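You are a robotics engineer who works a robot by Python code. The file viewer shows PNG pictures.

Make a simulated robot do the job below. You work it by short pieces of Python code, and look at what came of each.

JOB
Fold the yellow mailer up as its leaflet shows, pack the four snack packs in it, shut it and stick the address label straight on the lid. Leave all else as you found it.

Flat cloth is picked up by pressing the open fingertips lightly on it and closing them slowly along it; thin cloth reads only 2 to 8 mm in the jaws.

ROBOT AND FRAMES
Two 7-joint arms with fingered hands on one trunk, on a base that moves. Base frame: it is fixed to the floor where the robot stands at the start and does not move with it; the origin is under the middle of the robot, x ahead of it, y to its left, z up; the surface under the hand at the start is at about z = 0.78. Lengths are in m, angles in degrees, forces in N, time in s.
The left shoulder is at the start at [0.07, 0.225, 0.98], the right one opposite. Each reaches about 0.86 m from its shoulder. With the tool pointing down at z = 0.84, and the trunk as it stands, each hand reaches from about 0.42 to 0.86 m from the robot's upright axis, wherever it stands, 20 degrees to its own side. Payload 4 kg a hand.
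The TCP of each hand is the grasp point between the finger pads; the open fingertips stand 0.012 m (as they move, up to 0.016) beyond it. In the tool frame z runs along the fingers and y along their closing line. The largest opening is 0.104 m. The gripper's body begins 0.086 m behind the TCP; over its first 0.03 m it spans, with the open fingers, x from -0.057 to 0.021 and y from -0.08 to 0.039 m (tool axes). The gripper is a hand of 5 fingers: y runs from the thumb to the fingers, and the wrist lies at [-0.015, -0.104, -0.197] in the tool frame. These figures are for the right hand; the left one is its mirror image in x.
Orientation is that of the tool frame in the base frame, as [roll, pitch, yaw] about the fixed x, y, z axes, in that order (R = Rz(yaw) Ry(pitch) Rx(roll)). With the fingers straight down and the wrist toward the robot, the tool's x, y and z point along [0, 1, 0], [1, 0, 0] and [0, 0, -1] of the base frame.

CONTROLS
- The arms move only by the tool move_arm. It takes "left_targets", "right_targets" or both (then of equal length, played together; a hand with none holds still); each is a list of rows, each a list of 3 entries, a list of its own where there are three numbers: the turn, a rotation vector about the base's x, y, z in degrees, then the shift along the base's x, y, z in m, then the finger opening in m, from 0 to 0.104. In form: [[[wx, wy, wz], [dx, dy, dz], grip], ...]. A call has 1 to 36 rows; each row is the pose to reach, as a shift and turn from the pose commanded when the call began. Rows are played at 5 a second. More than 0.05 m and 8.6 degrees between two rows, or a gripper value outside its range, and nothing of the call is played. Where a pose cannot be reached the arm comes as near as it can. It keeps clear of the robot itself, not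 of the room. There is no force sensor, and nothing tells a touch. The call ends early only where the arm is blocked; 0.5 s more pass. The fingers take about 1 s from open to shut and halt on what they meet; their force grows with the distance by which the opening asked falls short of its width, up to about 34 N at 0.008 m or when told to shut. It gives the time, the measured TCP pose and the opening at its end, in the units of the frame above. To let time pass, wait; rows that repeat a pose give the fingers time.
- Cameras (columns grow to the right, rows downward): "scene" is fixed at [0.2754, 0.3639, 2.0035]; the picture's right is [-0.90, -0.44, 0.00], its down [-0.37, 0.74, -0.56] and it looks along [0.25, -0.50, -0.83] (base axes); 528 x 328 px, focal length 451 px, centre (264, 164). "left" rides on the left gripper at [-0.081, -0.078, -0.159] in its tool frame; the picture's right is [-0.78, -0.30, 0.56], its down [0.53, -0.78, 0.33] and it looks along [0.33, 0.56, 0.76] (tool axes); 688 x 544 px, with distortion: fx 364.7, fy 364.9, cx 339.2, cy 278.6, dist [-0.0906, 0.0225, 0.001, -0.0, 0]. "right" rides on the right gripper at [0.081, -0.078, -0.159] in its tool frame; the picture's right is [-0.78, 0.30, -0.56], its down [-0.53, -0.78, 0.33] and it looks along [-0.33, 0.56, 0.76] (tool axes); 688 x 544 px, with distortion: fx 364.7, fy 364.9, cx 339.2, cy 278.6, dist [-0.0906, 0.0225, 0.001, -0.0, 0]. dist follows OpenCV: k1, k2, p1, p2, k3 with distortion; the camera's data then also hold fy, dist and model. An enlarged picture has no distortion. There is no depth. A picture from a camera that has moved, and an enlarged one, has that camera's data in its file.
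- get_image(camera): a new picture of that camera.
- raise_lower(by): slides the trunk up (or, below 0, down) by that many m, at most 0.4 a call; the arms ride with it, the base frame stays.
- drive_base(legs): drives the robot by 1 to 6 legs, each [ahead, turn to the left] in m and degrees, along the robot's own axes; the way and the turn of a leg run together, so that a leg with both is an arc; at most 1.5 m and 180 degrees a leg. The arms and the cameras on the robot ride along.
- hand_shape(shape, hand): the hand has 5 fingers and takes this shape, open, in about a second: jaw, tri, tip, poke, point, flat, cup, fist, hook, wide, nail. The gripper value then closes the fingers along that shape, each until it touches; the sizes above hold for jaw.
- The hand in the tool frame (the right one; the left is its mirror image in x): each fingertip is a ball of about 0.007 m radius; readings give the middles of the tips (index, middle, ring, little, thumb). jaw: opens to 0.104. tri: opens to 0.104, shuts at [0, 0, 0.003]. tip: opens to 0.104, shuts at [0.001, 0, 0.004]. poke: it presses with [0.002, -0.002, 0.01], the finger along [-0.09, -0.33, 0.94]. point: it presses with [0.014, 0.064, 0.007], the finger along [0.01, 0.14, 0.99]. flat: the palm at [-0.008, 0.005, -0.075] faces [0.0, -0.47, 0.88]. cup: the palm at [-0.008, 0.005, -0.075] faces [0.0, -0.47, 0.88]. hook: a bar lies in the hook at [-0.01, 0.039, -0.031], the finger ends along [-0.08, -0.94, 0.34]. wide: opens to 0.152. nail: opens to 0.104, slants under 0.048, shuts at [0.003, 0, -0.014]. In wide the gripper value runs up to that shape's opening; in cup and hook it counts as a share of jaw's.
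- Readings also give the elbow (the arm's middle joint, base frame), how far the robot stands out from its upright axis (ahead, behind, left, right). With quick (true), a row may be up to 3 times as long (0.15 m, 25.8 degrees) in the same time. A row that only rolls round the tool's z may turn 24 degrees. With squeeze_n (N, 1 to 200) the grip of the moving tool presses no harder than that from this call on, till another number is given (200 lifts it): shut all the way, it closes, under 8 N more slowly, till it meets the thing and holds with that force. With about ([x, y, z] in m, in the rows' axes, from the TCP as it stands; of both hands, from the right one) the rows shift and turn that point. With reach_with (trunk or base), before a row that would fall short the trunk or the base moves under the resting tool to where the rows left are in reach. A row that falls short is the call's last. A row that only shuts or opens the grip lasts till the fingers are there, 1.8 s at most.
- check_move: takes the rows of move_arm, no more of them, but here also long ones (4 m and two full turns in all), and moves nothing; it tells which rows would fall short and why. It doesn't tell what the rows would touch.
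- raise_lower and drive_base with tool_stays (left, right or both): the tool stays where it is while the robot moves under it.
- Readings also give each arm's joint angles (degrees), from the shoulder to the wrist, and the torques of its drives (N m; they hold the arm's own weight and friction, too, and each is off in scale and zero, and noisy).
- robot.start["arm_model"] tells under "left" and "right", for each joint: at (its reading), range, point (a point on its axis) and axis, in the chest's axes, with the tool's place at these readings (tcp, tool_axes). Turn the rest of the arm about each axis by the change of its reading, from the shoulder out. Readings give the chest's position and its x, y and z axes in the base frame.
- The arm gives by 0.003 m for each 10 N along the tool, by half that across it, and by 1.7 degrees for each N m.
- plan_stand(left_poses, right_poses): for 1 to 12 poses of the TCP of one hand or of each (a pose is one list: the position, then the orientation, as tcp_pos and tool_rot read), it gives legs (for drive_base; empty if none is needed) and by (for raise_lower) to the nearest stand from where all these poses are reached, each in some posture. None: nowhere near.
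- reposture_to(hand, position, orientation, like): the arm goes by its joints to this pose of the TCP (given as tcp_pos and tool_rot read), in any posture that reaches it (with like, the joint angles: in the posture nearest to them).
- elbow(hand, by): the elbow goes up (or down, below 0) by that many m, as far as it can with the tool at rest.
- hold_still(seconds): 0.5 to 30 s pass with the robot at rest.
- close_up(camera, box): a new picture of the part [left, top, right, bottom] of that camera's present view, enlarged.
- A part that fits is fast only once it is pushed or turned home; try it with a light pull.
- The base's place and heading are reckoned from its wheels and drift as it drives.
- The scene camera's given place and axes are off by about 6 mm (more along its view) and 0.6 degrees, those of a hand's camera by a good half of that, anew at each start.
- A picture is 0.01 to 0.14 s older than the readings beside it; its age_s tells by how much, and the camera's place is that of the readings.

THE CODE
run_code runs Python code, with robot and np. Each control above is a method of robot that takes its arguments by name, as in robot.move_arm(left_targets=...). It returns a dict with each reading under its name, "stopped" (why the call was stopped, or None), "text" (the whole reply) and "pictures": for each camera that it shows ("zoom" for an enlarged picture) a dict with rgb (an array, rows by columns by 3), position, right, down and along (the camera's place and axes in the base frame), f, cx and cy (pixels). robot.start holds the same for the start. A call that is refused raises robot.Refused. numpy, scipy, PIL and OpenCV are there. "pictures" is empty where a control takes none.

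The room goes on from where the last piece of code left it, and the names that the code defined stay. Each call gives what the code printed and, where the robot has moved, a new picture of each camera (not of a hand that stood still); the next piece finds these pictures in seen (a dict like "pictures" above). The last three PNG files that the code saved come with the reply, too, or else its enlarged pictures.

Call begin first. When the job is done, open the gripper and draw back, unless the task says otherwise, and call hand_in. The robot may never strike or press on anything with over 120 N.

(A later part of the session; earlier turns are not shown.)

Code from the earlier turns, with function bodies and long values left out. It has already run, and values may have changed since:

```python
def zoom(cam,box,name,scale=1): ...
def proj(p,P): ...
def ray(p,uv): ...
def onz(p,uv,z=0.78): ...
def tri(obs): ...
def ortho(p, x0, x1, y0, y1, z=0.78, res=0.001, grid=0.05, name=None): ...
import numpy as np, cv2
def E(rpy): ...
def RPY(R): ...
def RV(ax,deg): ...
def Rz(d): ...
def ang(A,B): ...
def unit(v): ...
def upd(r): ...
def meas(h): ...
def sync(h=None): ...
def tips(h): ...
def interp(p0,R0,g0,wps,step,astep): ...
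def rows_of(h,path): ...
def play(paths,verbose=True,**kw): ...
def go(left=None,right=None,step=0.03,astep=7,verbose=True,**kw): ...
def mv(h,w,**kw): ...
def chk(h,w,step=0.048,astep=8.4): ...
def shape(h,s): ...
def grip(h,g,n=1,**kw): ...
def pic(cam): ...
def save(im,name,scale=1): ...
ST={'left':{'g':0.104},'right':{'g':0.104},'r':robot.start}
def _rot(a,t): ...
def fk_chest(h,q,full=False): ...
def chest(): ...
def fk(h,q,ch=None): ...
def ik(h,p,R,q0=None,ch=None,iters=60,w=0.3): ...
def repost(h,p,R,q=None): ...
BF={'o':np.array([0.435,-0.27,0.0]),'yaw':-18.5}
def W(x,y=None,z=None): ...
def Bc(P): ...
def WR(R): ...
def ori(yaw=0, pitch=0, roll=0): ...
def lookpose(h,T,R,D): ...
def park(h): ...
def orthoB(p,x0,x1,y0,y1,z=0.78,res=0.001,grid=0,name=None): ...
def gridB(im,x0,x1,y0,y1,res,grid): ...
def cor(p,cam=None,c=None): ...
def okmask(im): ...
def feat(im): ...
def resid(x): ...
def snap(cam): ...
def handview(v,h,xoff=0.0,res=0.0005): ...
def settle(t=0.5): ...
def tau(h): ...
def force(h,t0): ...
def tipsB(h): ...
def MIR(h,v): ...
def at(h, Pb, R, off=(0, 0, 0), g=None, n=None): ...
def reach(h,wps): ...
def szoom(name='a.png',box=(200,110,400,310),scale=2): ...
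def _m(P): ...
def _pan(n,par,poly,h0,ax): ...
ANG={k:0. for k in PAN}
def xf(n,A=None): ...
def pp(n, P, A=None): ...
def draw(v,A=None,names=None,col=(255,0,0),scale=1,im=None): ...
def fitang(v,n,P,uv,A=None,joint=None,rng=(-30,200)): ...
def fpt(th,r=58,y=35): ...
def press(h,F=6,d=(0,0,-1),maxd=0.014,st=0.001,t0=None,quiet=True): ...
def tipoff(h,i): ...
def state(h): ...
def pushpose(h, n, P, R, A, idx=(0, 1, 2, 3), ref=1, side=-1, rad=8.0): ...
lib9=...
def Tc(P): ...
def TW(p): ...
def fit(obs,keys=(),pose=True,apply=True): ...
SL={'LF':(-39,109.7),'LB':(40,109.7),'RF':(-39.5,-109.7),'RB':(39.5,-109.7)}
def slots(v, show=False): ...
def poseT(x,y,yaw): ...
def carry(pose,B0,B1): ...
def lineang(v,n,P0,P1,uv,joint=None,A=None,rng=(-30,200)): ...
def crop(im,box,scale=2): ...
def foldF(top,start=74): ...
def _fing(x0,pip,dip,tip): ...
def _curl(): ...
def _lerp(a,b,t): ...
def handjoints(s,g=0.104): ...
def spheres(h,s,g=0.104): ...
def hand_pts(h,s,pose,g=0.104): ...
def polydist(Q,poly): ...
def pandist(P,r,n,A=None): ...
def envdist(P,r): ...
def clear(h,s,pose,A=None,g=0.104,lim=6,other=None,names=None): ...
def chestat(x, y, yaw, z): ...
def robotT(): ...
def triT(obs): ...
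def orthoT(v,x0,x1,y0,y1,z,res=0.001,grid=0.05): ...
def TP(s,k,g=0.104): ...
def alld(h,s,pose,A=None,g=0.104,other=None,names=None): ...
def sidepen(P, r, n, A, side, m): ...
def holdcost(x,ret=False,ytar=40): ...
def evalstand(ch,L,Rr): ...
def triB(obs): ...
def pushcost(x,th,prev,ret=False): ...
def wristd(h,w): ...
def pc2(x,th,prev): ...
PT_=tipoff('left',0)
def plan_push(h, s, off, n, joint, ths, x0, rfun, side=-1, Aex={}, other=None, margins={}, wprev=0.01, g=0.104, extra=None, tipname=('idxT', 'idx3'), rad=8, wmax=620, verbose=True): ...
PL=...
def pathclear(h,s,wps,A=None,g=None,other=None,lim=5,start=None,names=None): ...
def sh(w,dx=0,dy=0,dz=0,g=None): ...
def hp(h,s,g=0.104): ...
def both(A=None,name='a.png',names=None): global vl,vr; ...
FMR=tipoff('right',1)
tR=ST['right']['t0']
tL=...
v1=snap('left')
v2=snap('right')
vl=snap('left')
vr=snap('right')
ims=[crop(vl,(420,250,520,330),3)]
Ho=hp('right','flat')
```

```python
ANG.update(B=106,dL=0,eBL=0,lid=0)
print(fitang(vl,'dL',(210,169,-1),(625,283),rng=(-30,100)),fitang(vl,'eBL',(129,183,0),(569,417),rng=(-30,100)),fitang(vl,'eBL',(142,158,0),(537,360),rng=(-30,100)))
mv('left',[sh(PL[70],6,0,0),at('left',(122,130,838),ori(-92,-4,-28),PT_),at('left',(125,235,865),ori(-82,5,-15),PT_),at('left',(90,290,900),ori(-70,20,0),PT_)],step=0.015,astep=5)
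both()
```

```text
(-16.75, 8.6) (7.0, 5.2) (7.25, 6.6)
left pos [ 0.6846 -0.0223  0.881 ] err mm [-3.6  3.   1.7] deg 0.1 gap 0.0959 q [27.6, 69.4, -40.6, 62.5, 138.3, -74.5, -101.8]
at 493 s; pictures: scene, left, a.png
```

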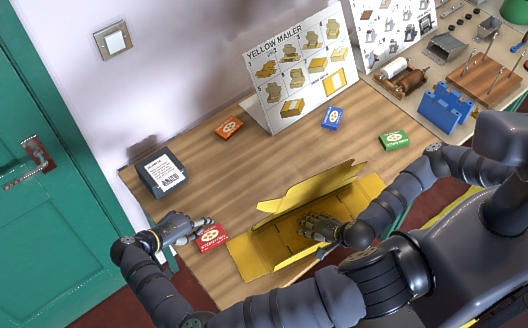

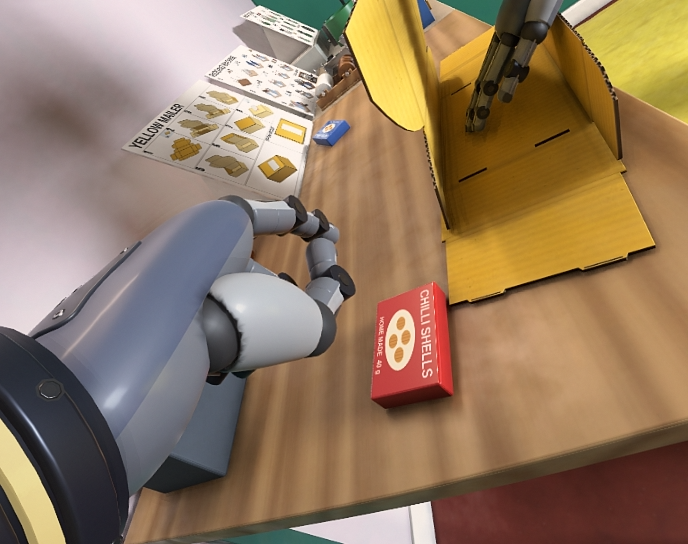

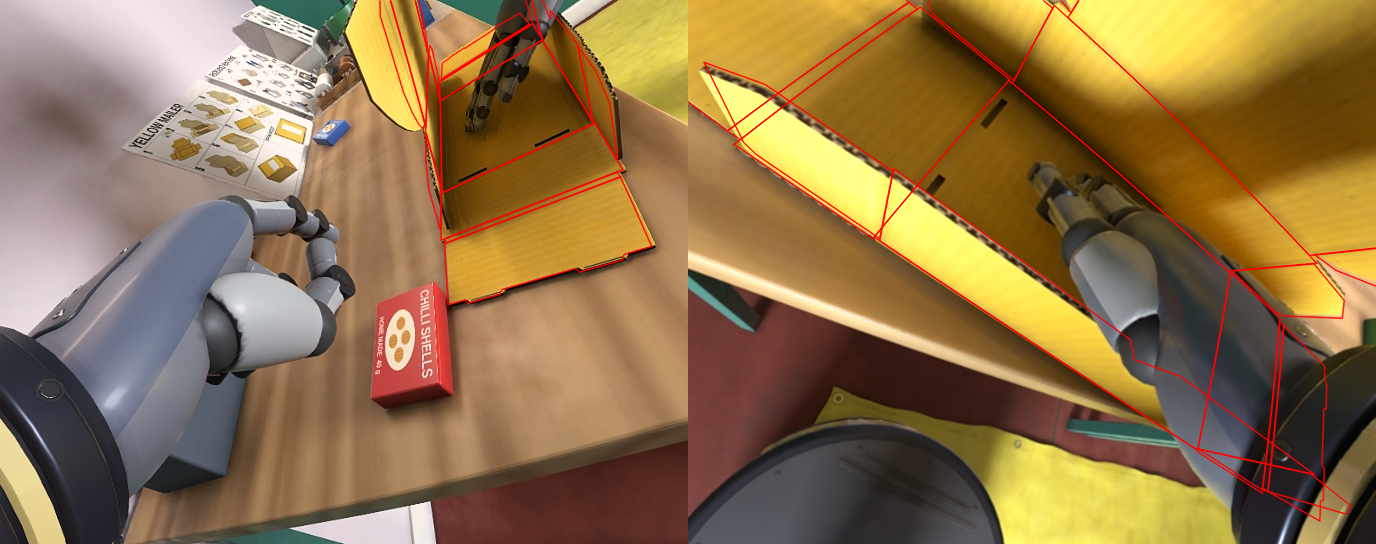

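```python
ANG.update(B=106,dL=-17,eBL=7,lid=0)
PB=plan_push('left','point',PT_,'lid','B',(112,100,90,80,72,64,58),(225,75,-55,45,0),lambda th:(225,60),side=1,Aex=lambda th:{'lid':-0.52*min(28,max(0,106-th))},other=Ho,margins={'dL':10,'eBL':10,'hand':25})
wl=[at('left',(-10,290,930),ori(-62,30,0),PT_),sh(PB[112],-12,60,0),PB[112]]
print(pathclear('left','point',wl,other=Ho),reach('left',wl));print(chk('left',wl)[:150])
```

```text
112 [225.  60. -49.  54.   9.] 3.0 33 lid:idxT=-2
100 [225.  60. -50.  53.   7.] 0.3 35 lid:idxT=-1
90 [225.  60. -50.  51.   7.] 0.2 37 lid:idxT=-1
80 [225.  60. -50.  50.   7.] 0.2 41 lid:idxT=0
72 [225.  60. -50.  49.   7.] 0.2 42 lid:idxT=0
64 [225.  60. -50.  48.   6.] 0.2 43 lid:idxT=1
58 [225.  60. -50.  47.   6.] 0.2 44 lid:idxT=1
clear ['X139', '0', '33']
every row is in reach
left fingertips at the last pose, as now bent (base frame): [[0.454, -0.211, 0.922], [0.462, -0.12, 0.901], [0.476, -0.111, 0.90
at 493 s; pictures: scene
```

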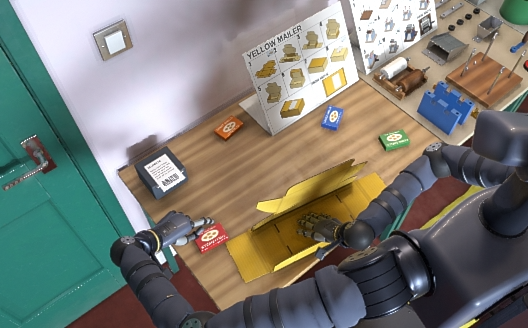

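```python
mv('left',wl,step=0.02,astep=5)
mv('left',[PB[t] for t in (100,90,80,72)],step=0.012,verbose=False);v1=snap('right');v1l=snap('left')
mv('left',[PB[t] for t in (80,90,100,112)],step=0.015,verbose=False)
vl=snap('left');vr=snap('right')
save(np.vstack([np.hstack([draw(v1l,{'B':72,'lid':-14}),draw(v1,{'B':72,'lid':-14})]),np.hstack([draw(vl,{'B':98}),draw(vr,{'B':98})])]),'a.png')
```

```text
left pos [ 0.465  -0.172   0.8726] err mm [-1.8  1.   1.5] deg 0.3 gap 0.0959 q [-33.1, 27.0, 6.2, 112.0, 132.1, -38.4, -113.7]
at 505 s; pictures: scene, left, a.png
```

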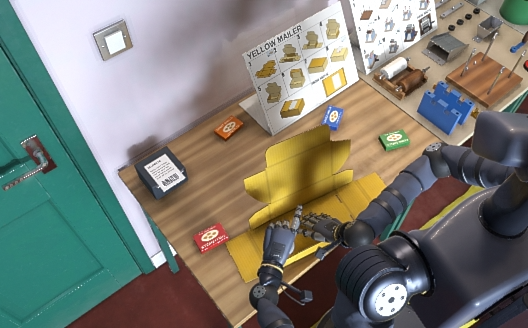

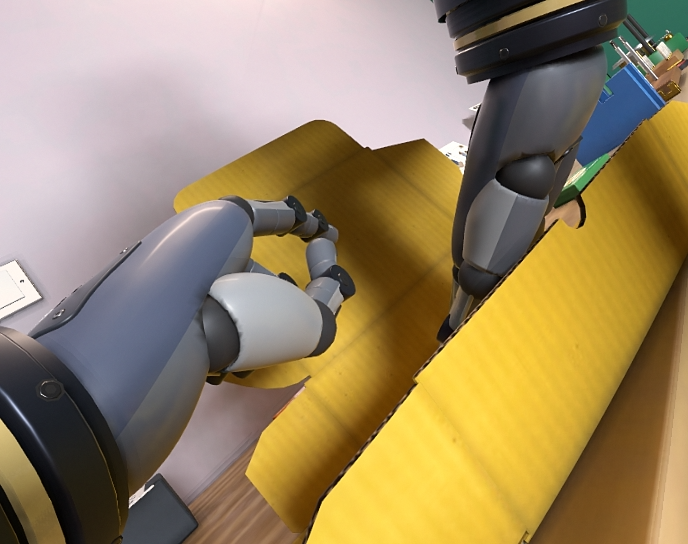

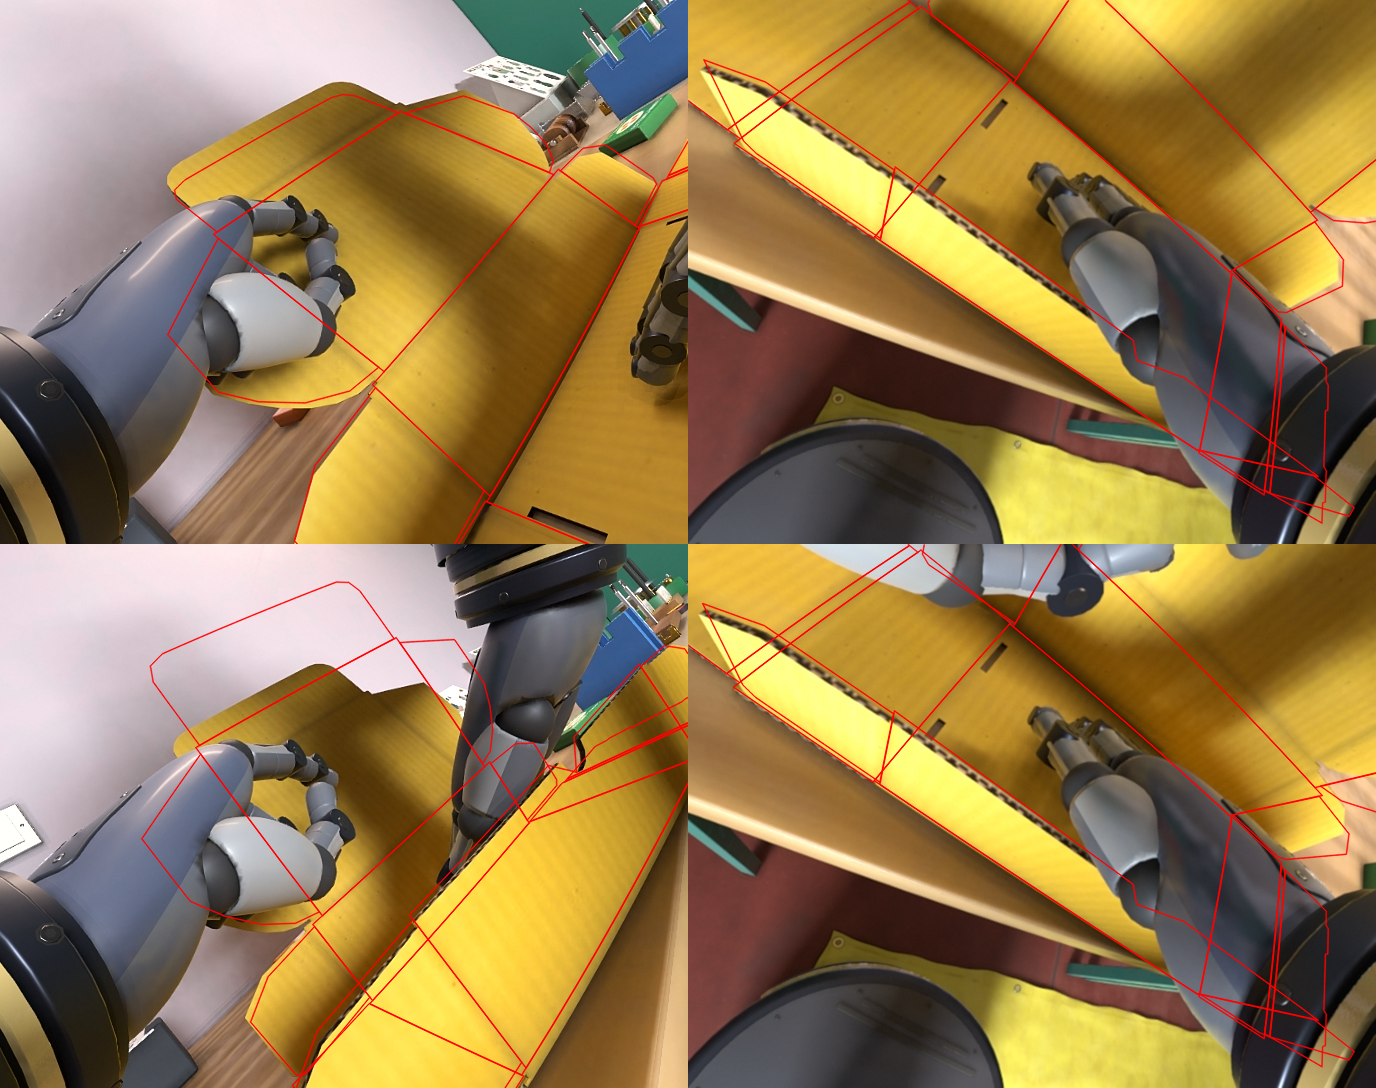

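```python
ANG.update(B=80,lid=-3)
fit([(vl,'B',(146.5,113,0),(309,378)),(vl,'lid',(291.5,-104,0),(367,147)),(vl,'eBL',(129,183,0),(246,472)),(vl,'dR',(263,-169,0),(425,139)),(vr,'B',(146.5,-113,0),(630,217))],['B','lid','eBL','dR'],pose=False)
a=dict(ANG);ANG.update(B=72,lid=-12)
fit([(v1l,'B',(146.5,113,0),(375,386)),(v1l,'lid',(291.5,-104,0),(399,103)),(v1,'B',(146.5,-113,0),(624,207))],['B','lid'],pose=False);ANG.update(a)
```

```text
box in table frame [-27.6   9.2] yaw -18.17 {'B': 72.0, 'lid': 7.6, 'eBL': 2.5, 'dR': 1.8} res [6.5 0.7 4.  1.9 2.5]
box in table frame [-27.6   9.2] yaw -18.17 {'B': 65.1, 'lid': -0.8} res [6.5 1.  6.8]
at 505 s; pictures: none, as the robot has not moved
```

```python
ANG.update(B=77,lid=0,eBL=4,dR=0)
def lidcheck(name=None,A=None):
    z=cor(dict(robot.close_up(camera='scene',box=[230,110,390,210])['pictures']['zoom']),'scene')
    im=draw(z,A,['lid','tuck','dR','dL','B','eBR'])
    if name: save(im,name,2)
    return z
back=[sh(PB[112],-12,60,0),at('left',(0,270,930),ori(-62,30,0),PT_),at('left',(90,280,900),ori(-72,15,-5),PT_),at('left',(125,225,860),ori(-82,-2,-20),PT_),at('left',(122,130,838),ori(-92,-4,-28),PT_),sh(PL[70],3,0,0)]
print(pathclear('left','point',back,other=Ho));t=chk('left',back);print(t[:200])
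def foldB(top,hold=0.5):
    ks=[k for k in (82,94,106,116,126,136) if k<top];k0=ks[-1];k1=min(k for k in PL if k>=top)
    f=(top-k0)/(k1-k0);wt=(PL[k0][0]*(1-f)+PL[k1][0]*f,PL[k0][1],None,None)
    mv('left',[PL[k] for k in ks]+[wt]+[wt]*int(hold*5)+[PL[k] for k in ks[::-1]]+[PL[70]],step=0.01,astep=5,verbose=False);settle()
if 'fall short' not in t:
    mv('left',back,step=0.02,astep=5)
    foldB(120,1.0)
    z=lidcheck('a.png',{'B':90});vl=snap('left');save(draw(vl,{'B':90}),'b.png')
```

```text
clear
every row is in reach
left fingertips at the last pose, as now bent (base frame): [[0.511, -0.288, 0.828], [0.593, -0.28, 0.872], [0.606, -0.29, 0.868], [0.615, -0.299, 0.865], [0.539, -0.275, 0.856]]
left pos [ 0.5658 -0.2558  0.8278] err mm [-1.4  0.8  3.3] deg 0.2 gap 0.0959 q [57.4, 17.2, -52.2, 33.2, 85.9, -104.1, -78.9]
at 519 s; pictures: scene, left, a.png, b.png
```

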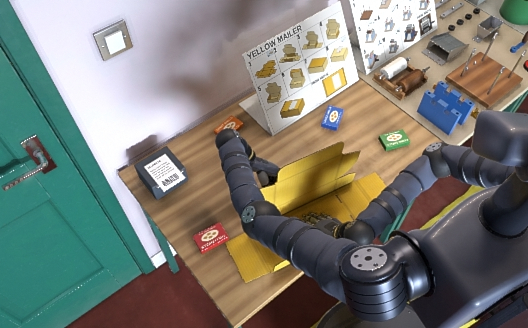

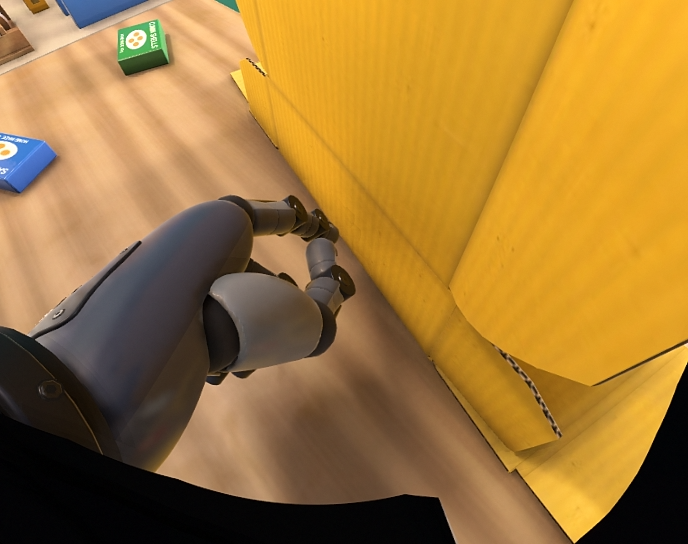

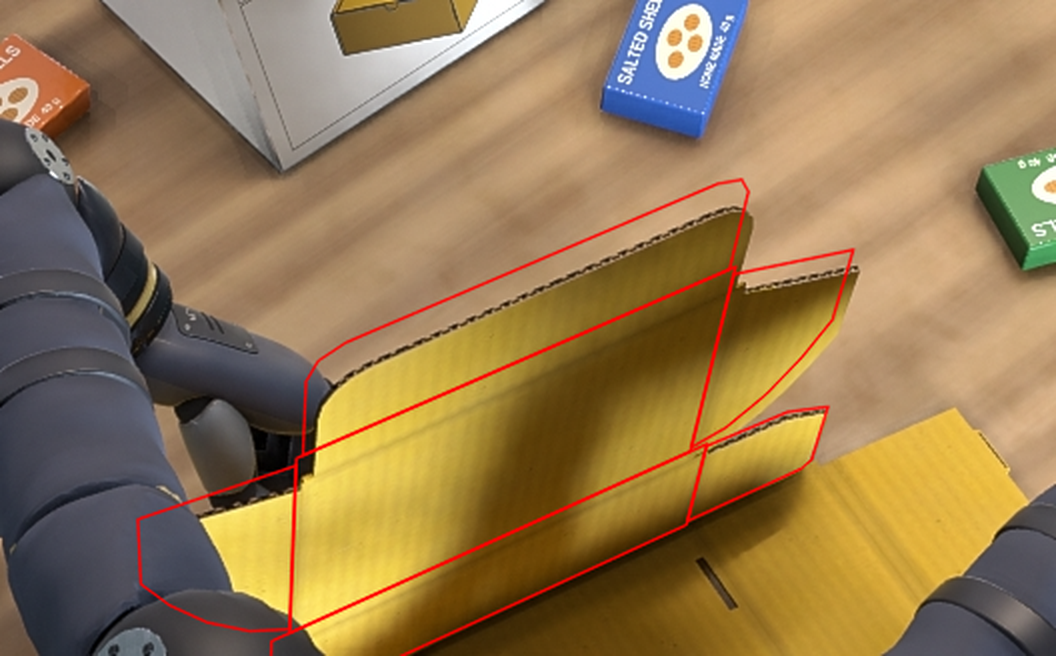

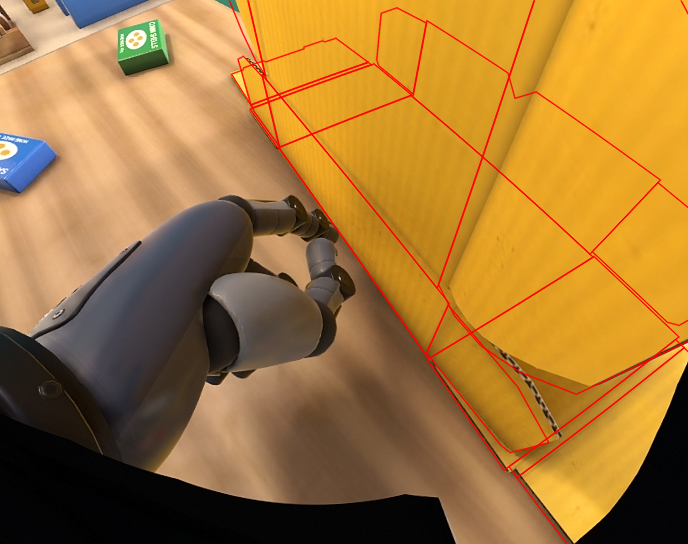

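```python
ANG.update(B=94)
mv('left',back[::-1][1:]+[PB[112]],step=0.02,astep=5)
RB=PB[90][1]
def lidpush(th): return at('left',pp('lid',(225,60,8),{'B':th,'lid':0}),RB,PT_)
mv('left',[lidpush(t) for t in (96,88,82,77)]+[lidpush(77)]*5+[lidpush(t) for t in (86,96,106)],step=0.01,verbose=False);settle()
z=lidcheck('a.png',{'B':88})
```

```text
left pos [ 0.4666 -0.171   0.8729] err mm [-0.2  2.   1.8] deg 0.3 gap 0.0 q [-33.0, 27.3, 6.1, 111.9, 132.6, -38.2, -113.9]
at 533 s; pictures: scene, left, a.png
```

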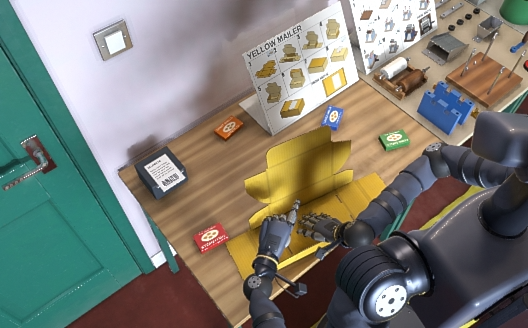

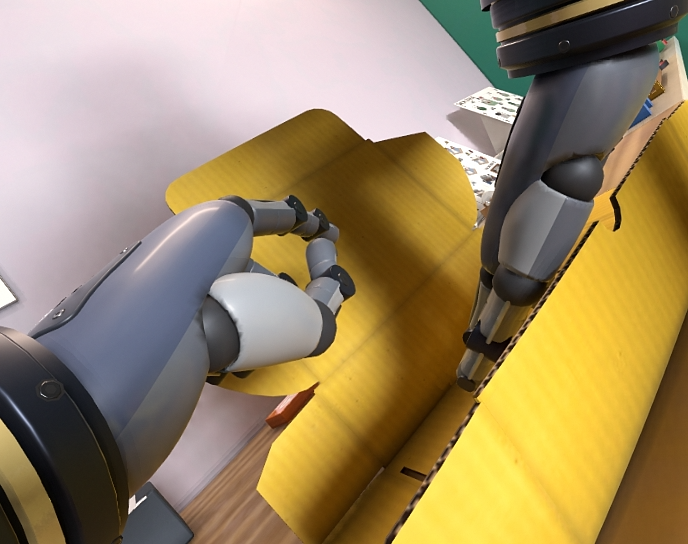

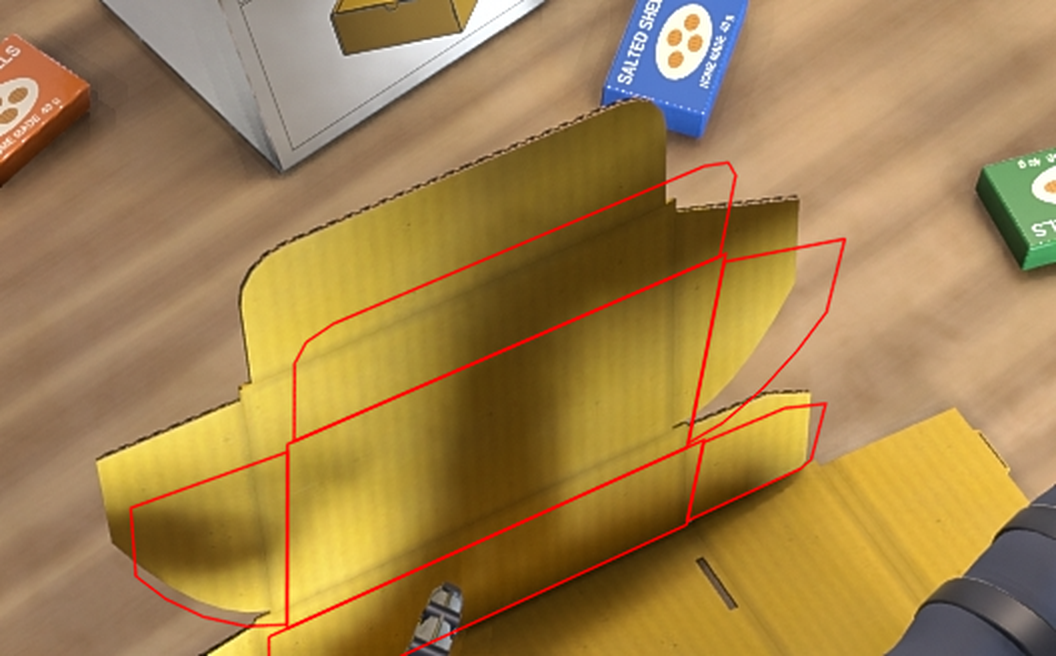

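```python
ANG.update(B=77)
mv('left',back[:3],step=0.025,astep=6)
mv('right',[(ST['right']['p']+[0,0,0.028],None)],step=0.01)
RHo=ori(5,-11,2)
mv('right',[at('right',(28,-35,812),RHo,FMR),at('right',(28,-35,793),RHo,FMR)],step=0.015)
press('right',18,st=0.003,maxd=0.03);tR=ST['right']['t0']
vl=snap('left');vr=snap('right');ob=slots(vl);print(len(ob));fit(ob)
Ho=hp('right','flat')
PL=plan_push('left','point',PT_,'B','B',(72,80,88),(130,60,-100,0,-28),lambda th:(130,60),other=Ho,margins={'dL':10,'eBL':10,'lid':5,'hand':0})
save(np.hstack([draw(vl),draw(vr)]),'a.png')
```

```text
left pos [ 0.6831 -0.0325  0.8839] err mm [-1.2  0.6  0.7] deg 0.3 gap 0.0 q [26.0, 60.5, -22.6, 61.4, 116.3, -86.5, -89.6]
right pos [ 0.3637 -0.1869  0.8002] err mm [ 0.7 -1.   0.5] deg 0.2 gap 0.0961 q [51.4, -0.1, -101.5, 103.2, 22.8, -92.1, 103.5]
right pos [ 0.3286 -0.2331  0.7956] err mm [ 0.1 -1.6  0.4] deg 0.4 gap 0.0961 q [52.2, 8.8, -102.3, 110.8, 23.1, -91.7, 101.5]
press right moved 24.0 F [ 2.5  0.6 19.3] tips z [792.9 787.9 792.  804.3 820.9]
1
box in table frame [-30.   11.5] yaw -13.67 {} res [0.]
72 [ 128.   58. -106.   -9.  -34.] 4.0 12 B:idxT=-0 lid:idx2=5
80 [ 130.   60. -105.   -7.  -33.] 0.2 14 B:idxT=-0 lid:idx2=5
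88 [ 130.   60. -104.   -6.  -32.] 0.2 15 B:idxT=-0 lid:idx3=7
at 550 s; pictures: scene, right, left, a.png
```

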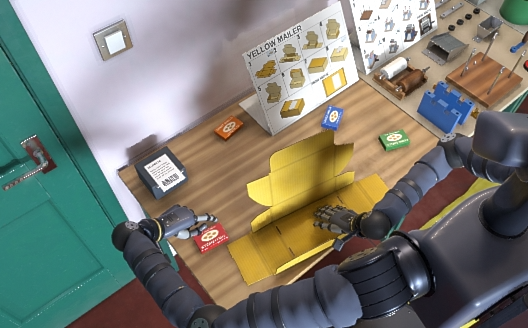

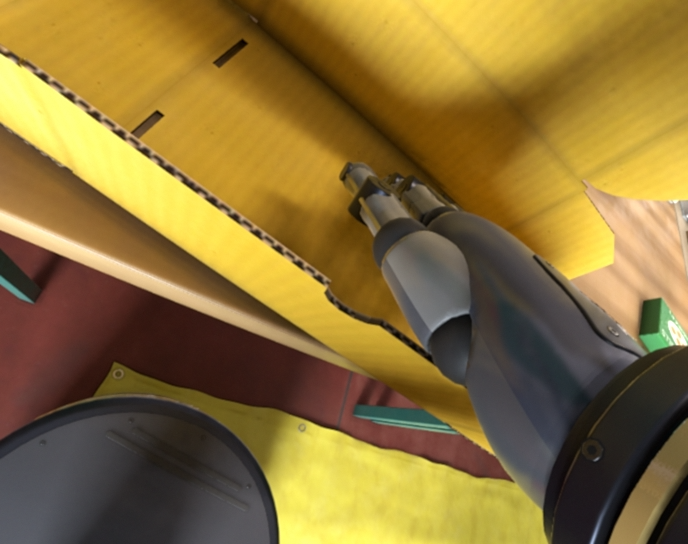

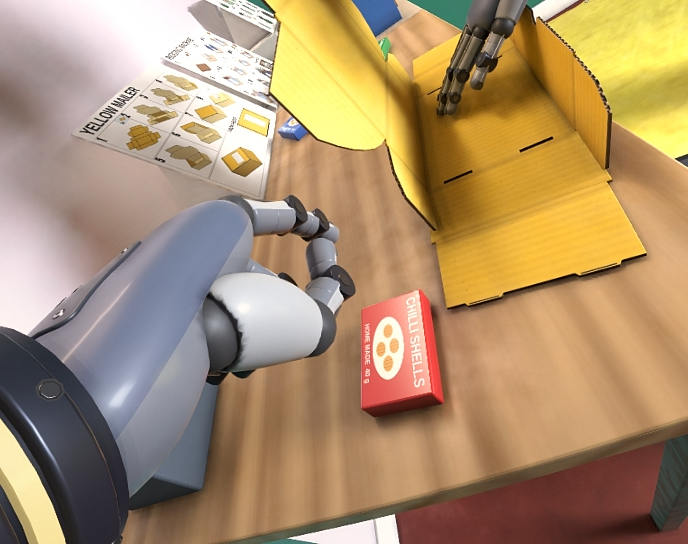

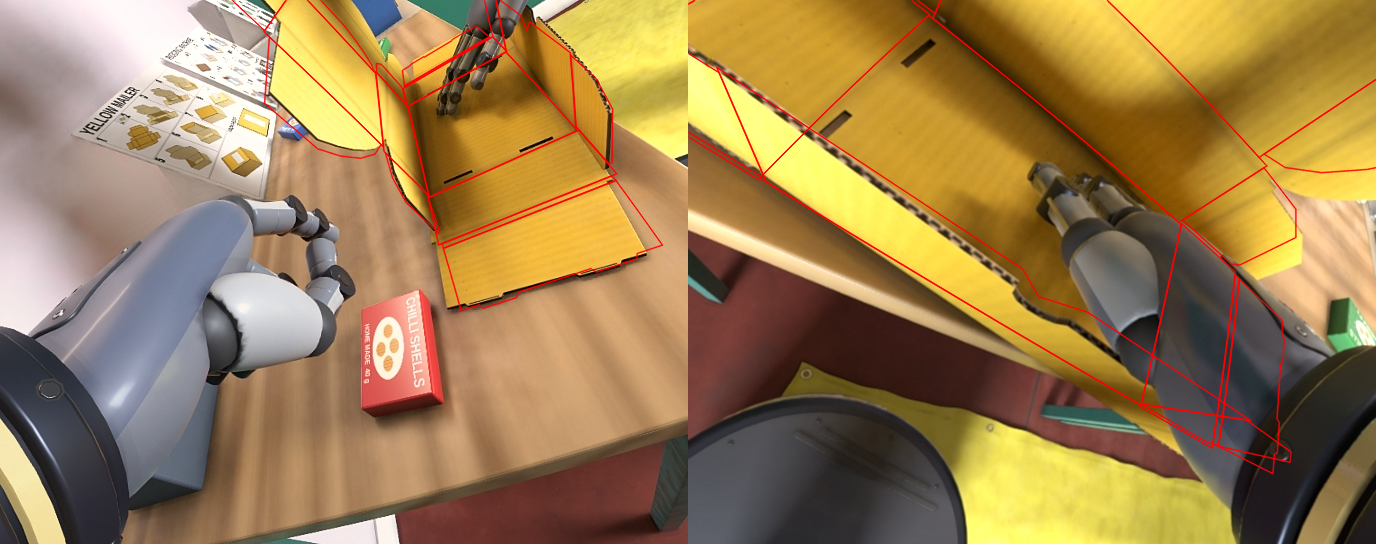

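```python
lib9=lib9.replace("+[x[:3]*1e-3]","+[x[:3]*np.array([0.03,0.03,0.15])]");open('lib9.py','w').write(lib9);exec(lib9)
BF.update(poseT(-27.6,9.2,-18.2))
fit(slots(vl)+slots(vr)+[(vl,'IL',(68.5,267),(447,306)),(vl,'IL',(-69,267),(646,254)),(vl,'base',(*SL['LB'],0.3),(458,176.5))])
fit([(vl,'B',(146.5,113,0),(386,142)),(vr,'B',(146.5,-113,0),(583,182)),(vr,'F',(-146.5,14,0),(328,283))],['B','F'],pose=False)
Ho=hp('right','flat')
PL=plan_push('left','point',PT_,'B','B',(72,80,88),(130,60,-100,0,-28),lambda th:(130,60),other=Ho,margins={'dL':10,'eBL':10,'lid':5,'hand':0})
PE=plan_push('left','point',PT_,'eBL','eBL',(-8,15,35,55,75,95,112,128),(112,168,-85,35,0),lambda th:(112,166),Aex={'B':88},other=Ho,margins={'dL':8,'B':6,'eFL':10})
```

```text
box in table frame [-38.5  12.1] yaw -17.72 {} res [1.  1.  1.3 0.1]
box in table frame [-38.5  12.1] yaw -17.72 {'B': 78.7, 'F': 84.3} res [ 3.2  9.2 14.7]
72 [ 127.   58. -106.  -10.  -34.] 4.5 12 B:idxT=-0 lid:idx2=5
80 [ 130.   60. -105.   -9.  -33.] 0.3 13 B:idxT=-0 lid:idx2=5
88 [ 130.   60. -104.   -7.  -32.] 0.2 14 B:idxT=-0 lid:idx3=7
-8 [112. 166. -87.  20. -17.] 8.2 16 eBL:idxT=1
15 [112. 166. -86.  23. -15.] 0.9 19 eBL:idxT=-0
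35 [112. 166. -86.  25. -12.] 0.6 22 eBL:idxT=-1
55 [112. 166. -84.  28. -11.] 0.9 25 eBL:idxT=-2
75 [112. 166. -83.  31.  -9.] 1.2 28 eBL:idxT=-2
95 [112. 166. -83.  34.  -8.] 1.2 29 eBL:idxT=-2
112 [112. 166. -84.  36.  -6.] 0.8 29 eBL:idxT=-2
128 [112. 166. -85.  38.  -5.] 0.4 30 eBL:idxT=-2
at 550 s; pictures: none, as the robot has not moved
```

```python
ANG['F']=84;ANG['B']=78
wl=[at('left',(122,225,860),ori(-82,-2,-20),PT_),at('left',(120,140,840),ori(-93,-6,-30),PT_),sh(PL[72],2,0,0)]
print(pathclear('left','point',wl,other=Ho),reach('left',wl))
mv('left',wl+[PL[72],PL[80],PL[88],PL[88],PL[80],PL[72]],step=0.012,astep=5)
z=lidcheck('b.png',{'B':88});ANG['B']=88
w2=[at('left',(115,150,828),ori(-92,5,-25),PT_),sh(PE[-8],6,0,0)]
print(pathclear('left','point',w2,other=Ho),reach('left',w2))
mv('left',w2,step=0.012,astep=5)
mv('left',[PE[t] for t in (-8,15,35,55,75,95,112,128)]+[PE[128]]*4,step=0.008,astep=4);v1=snap('left');v2=snap('right')
mv('left',[PE[t] for t in (112,95,75,55)],step=0.012,astep=4)
vl=snap('left');vr=snap('right')
save(np.vstack([np.hstack([draw(v1,{'eBL':128}),draw(v2,{'eBL':128})]),np.hstack([draw(vl,{'eBL':90}),draw(vr,{'eBL':90})])]),'a.png')
```

```text
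clear ['18', '14', '13']
left pos [ 0.5689 -0.2298  0.8349] err mm [-2.7  1.3  0.7] deg 0.4 gap 0.0961 q [57.4, 19.9, -55.8, 39.3, 84.0, -107.3, -74.6]
clear ['13', '17']
left pos [ 0.6181 -0.1321  0.7971] err mm [-1.4  1.3  1.8] deg 0.4 gap 0.0961 q [40.6, 36.8, -32.8, 36.2, 103.4, -100.0, -99.9]
left pos [ 0.5119 -0.158   0.7851] err mm [-2.   3.5  1.4] deg 0.3 gap 0.0 q [10.9, 41.2, -21.3, 68.0, 121.8, -82.7, -104.1]
left pos [ 0.5577 -0.1073  0.7932] err mm [-2.2  2.9  2.2] deg 0.2 gap 0.0 q [17.7, 46.2, -23.8, 62.6, 116.7, -89.2, -98.4]
at 568 s; pictures: scene, left, b.png, a.png
```

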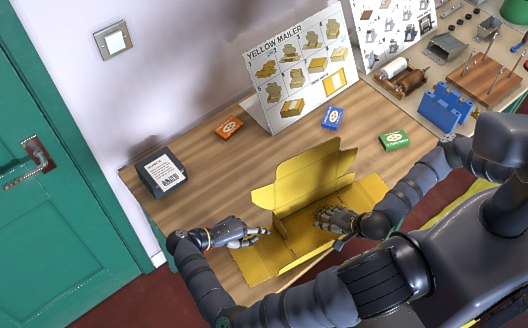

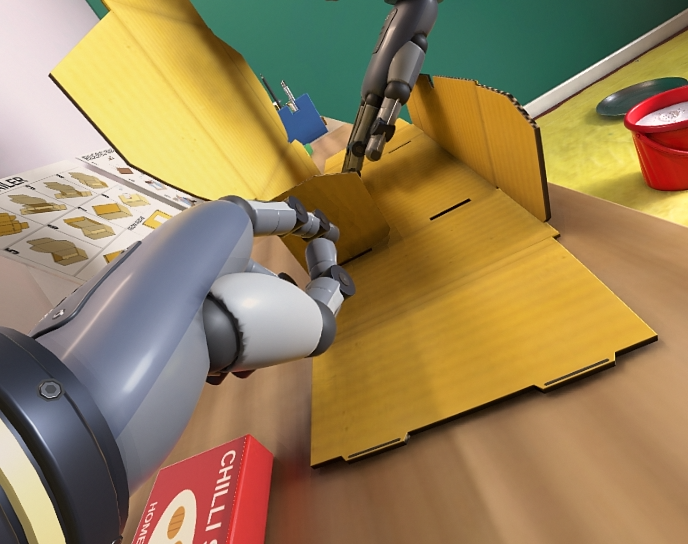

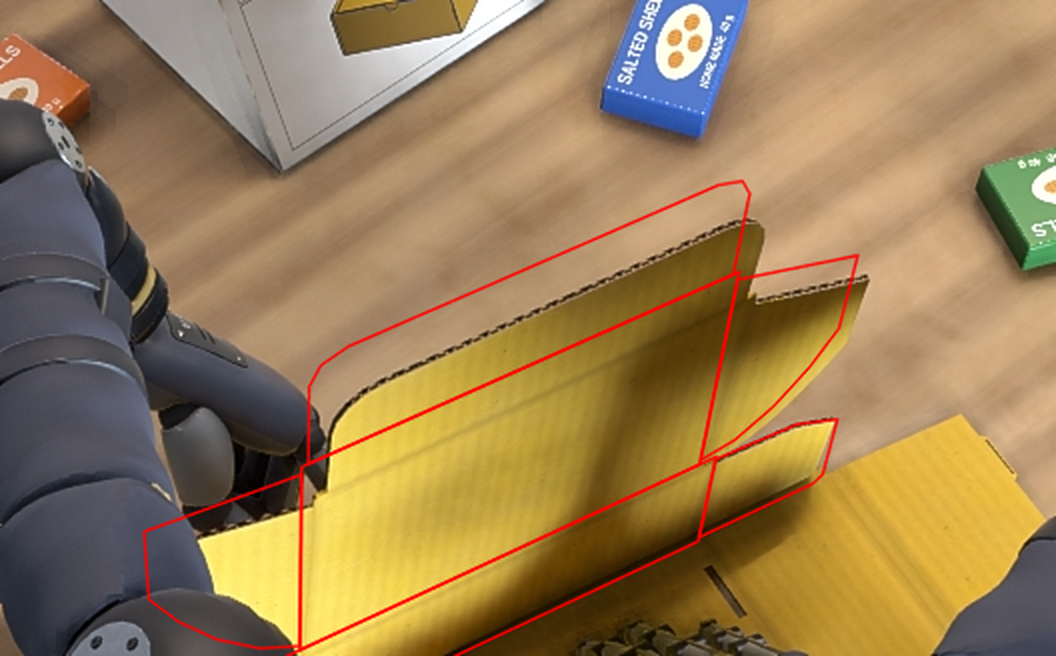

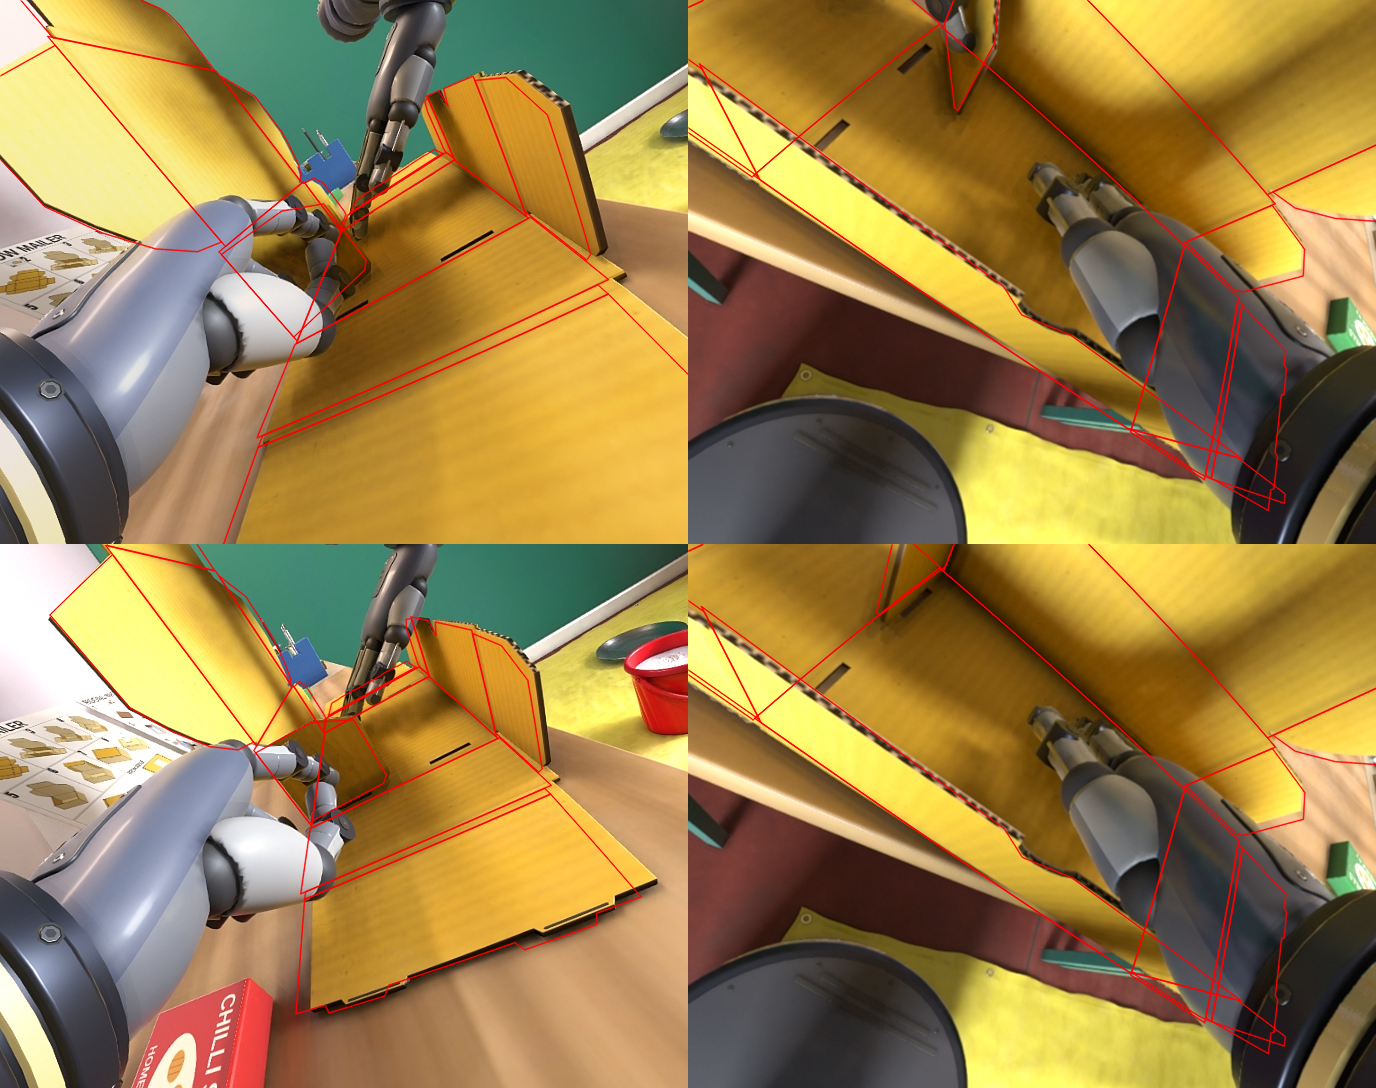

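```python
ANG['eBL']=92
fit(slots(vl)+[(vl,'IL',(68.5,267),(311,465)),(vl,'IL',(-69,267),(657,336)),(vl,'base',(*SL['LF'],0.3),(450,209.5)),(vl,'SL',(-75.5,189),(559,233))])
Ho=hp('right','flat')
PF=plan_push('left','point',PT_,'eFL','eFL',(-10,15,35,55,75,95,112,128),(-112,168,-75,32,0),lambda th:(-112,166),other=Ho,margins={'dL':8,'F':6,'eBL':8})
w2=[sh(PE[55],-10,55,15),sh(PF[-10],-3,55,15),sh(PF[-10],-5,0,0)]
print(pathclear('left','point',w2,other=Ho),reach('left',w2));print(chk('left',w2+[PF[55],PF[128]])[:200])
```

```text
box in table frame [-40.6  11.4] yaw -16.49 {} res [12.8  1.9  2.1  0.4  1.2  1.3]
-10 [-112.  166.  -65.   37.   18.] 6.1 26 eFL:idxT=-1
15 [-112.  166.  -68.   37.   15.] 0.8 30 eFL:idxT=-1
35 [-112.  166.  -70.   37.   13.] 1.0 34 eFL:idxT=-2
55 [-112.  166.  -72.   38.   11.] 1.2 38 eFL:idxT=-2
75 [-112.  166.  -72.   39.    9.] 1.1 41 eFL:idxT=-2
95 [-112.  166.  -72.   40.    7.] 0.7 42 eFL:idxT=-2
112 [-112.  166.  -72.   39.    6.] 0.3 42 eFL:idxT=-1
128 [-112.  166.  -72.   38.    5.] 0.2 41 eFL:idxT=-1
clear ['19', '28', '30']
every row is in reach
left fingertips at the last pose, as now bent (base frame): [[0.422, -0.157, 0.827], [0.466, -0.075, 0.831], [0.483, -0.073, 0.834], [0.495, -0.074, 0.838], [0.428, -0.116, 0.828
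at 568 s; pictures: scene
```

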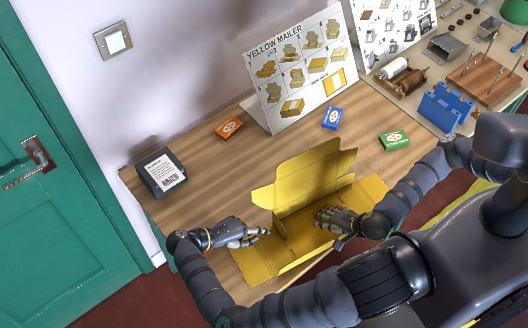

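```python
mv('left',w2,step=0.02,astep=5)
mv('left',[PF[t] for t in (-10,15,35,55,75,95,112,128)]+[PF[128]]*4,step=0.008,astep=4);v1=snap('left');v2=snap('right')
mv('left',[PF[t] for t in (112,95,75,55)]+[sh(PF[55],20,50,30)],step=0.012,astep=4)
mv('left',(W(-0.03,0.20,0.93),ori(-65,0)),step=0.025)
vl=snap('left');vr=snap('right');ANG['eFL']=92;fit(slots(vl),apply=False)
save(np.hstack([draw(vl),draw(vr)]),'a.png')
```

```text
left pos [ 0.4332 -0.0062  0.786 ] err mm [-2.1  1.3  1.5] deg 0.2 gap 0.0 q [-48.2, 29.3, 21.2, 100.4, 129.6, -59.4, -128.5]
left pos [ 0.4499 -0.1127  0.7893] err mm [-2.1  2.9  1.6] deg 0.4 gap 0.0961 q [-26.1, 40.6, 0.6, 96.4, 124.6, -58.3, -109.9]
left pos [ 0.5266 -0.0261  0.8177] err mm [-0.5  3.  -0.3] deg 0.3 gap 0.0961 q [-30.0, 45.7, 14.1, 88.0, 133.3, -68.6, -115.7]
left pos [ 0.4895 -0.0648  0.9321] err mm [-1.5  2.2  2.1] deg 0.4 gap 0.0961 q [-51.9, 78.4, 33.6, 128.9, 95.7, -49.3, -40.6]
box in table frame [-49.6 -11.5] yaw -16.93 {} res [0.]
at 584 s; pictures: scene, left, a.png
```

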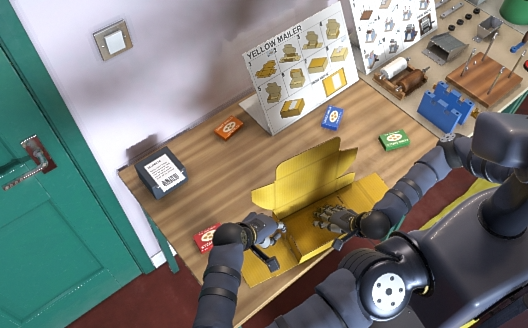

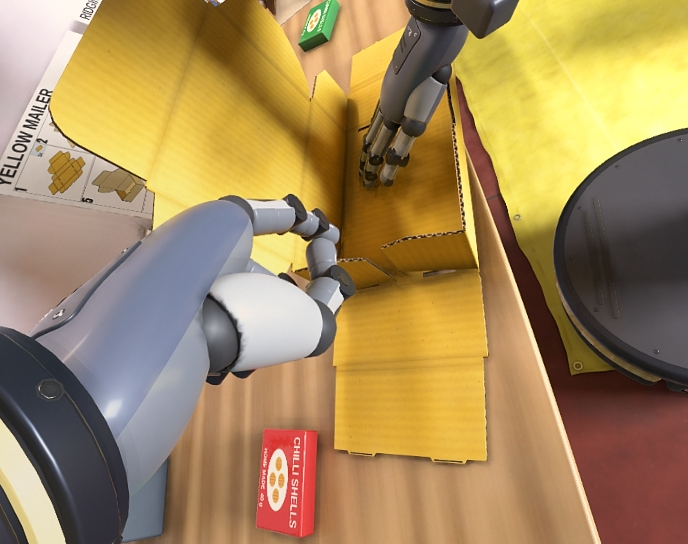

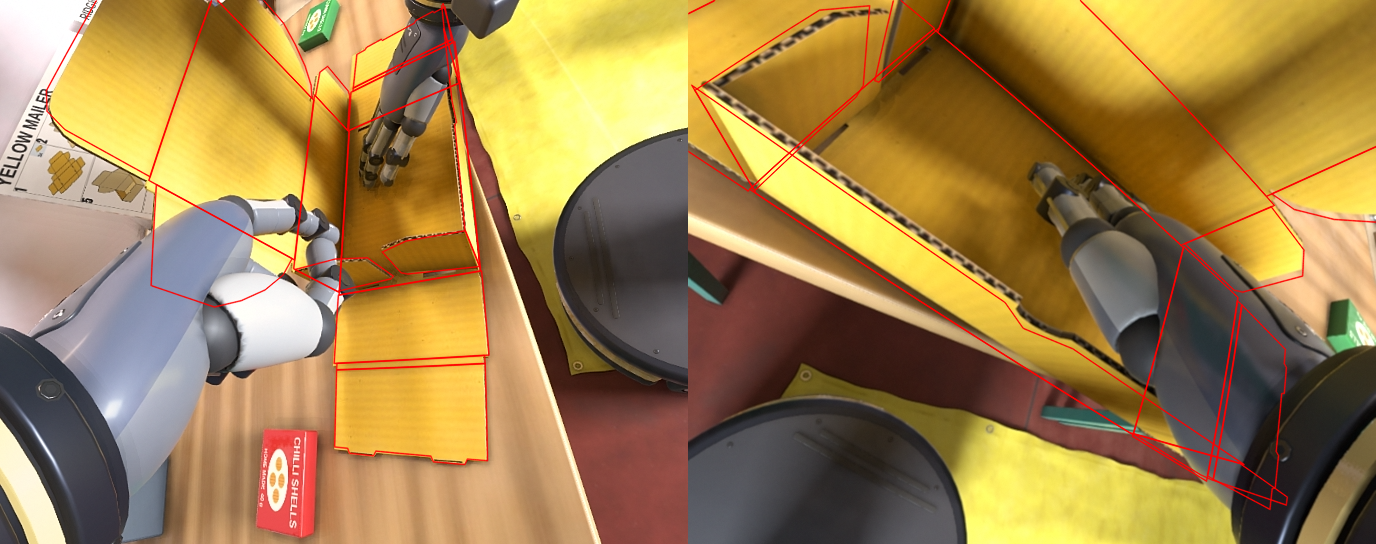

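```python
ANG.update(eFL=94,eBL=92,B=89,F=86,lid=1)
mv('right',[(ST['right']['p']+[0,0,0.035],None),at('right',(10,-40,885),RHo,FMR),(W(-0.07,-0.17,0.95),ori(35,-5))],step=0.02)
shape('right','point');shape('left','jaw')
p=W(-0.02,0.15,0.95);R=ori(-60,0)
q,e,m=ik('left',p,R,q0=[50,70,-60,120,80,-50,-10],iters=100,w=0.15);print(np.round(q),m,fk('left',q)[2][3]);print(ST['r']['left_elbow'])
mv('left',(p,R,0.06))
vl=snap('left');vr=snap('right');ob=slots(vl)+slots(vr);print([(o[0]['cam'],o[2]) for o in ob]);fit(ob,apply=False)
for yaw in (-45,-60,-75):
    w=at('left',(0,48,793),ori(yaw,1.5));print(yaw,reach('left',[w]),clear('left','jaw',w,g=0.06,lim=15))
save(np.hstack([draw(vl),draw(vr)]),'a.png')
```

```text
right pos [ 0.256  -0.3246  0.939 ] err mm [ 11.6  21.1 -11. ] deg 5.6 gap 0.0961 q [69.7, 36.2, -95.4, 143.8, 36.6, -84.6, 76.3]
[ 37.  89. -58. 135.  85. -39. -16.] 9.29907750482053 [0.4493 0.2852 1.2294]
[0.4009, 0.3116, 1.1812]
left pos [ 0.4681 -0.1129  0.95  ] err mm [-2.2  0.7  0. ] deg 0.1 gap 0.0599 q [-45.5, 89.9, 25.6, 135.3, 85.0, -40.1, -15.6]
[('left', (39.5, -109.7, 0.3)), ('left', (-39.5, -109.7, 0.3)), ('right', (39.5, -109.7, 0.3)), ('right', (-39.5, -109.7, 0.3))]
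box in table frame [-42.3  10.9] yaw -16.31 {} res [1.4 1.1 0.9 2. ]
-45 ['X181'] base:thT=-1 table:thT=1 B:lit2=10 lid:lit1=11
-60 ['X161'] base:thT=-1 table:thT=1 lid:lit1=10 B:lit2=10
-75 ['X224'] base:thT=-1 table:thT=1 eFL:th2=10 lid:lit1=12 B:lit1=13
at 592 s; pictures: scene, right, left, a.png
```

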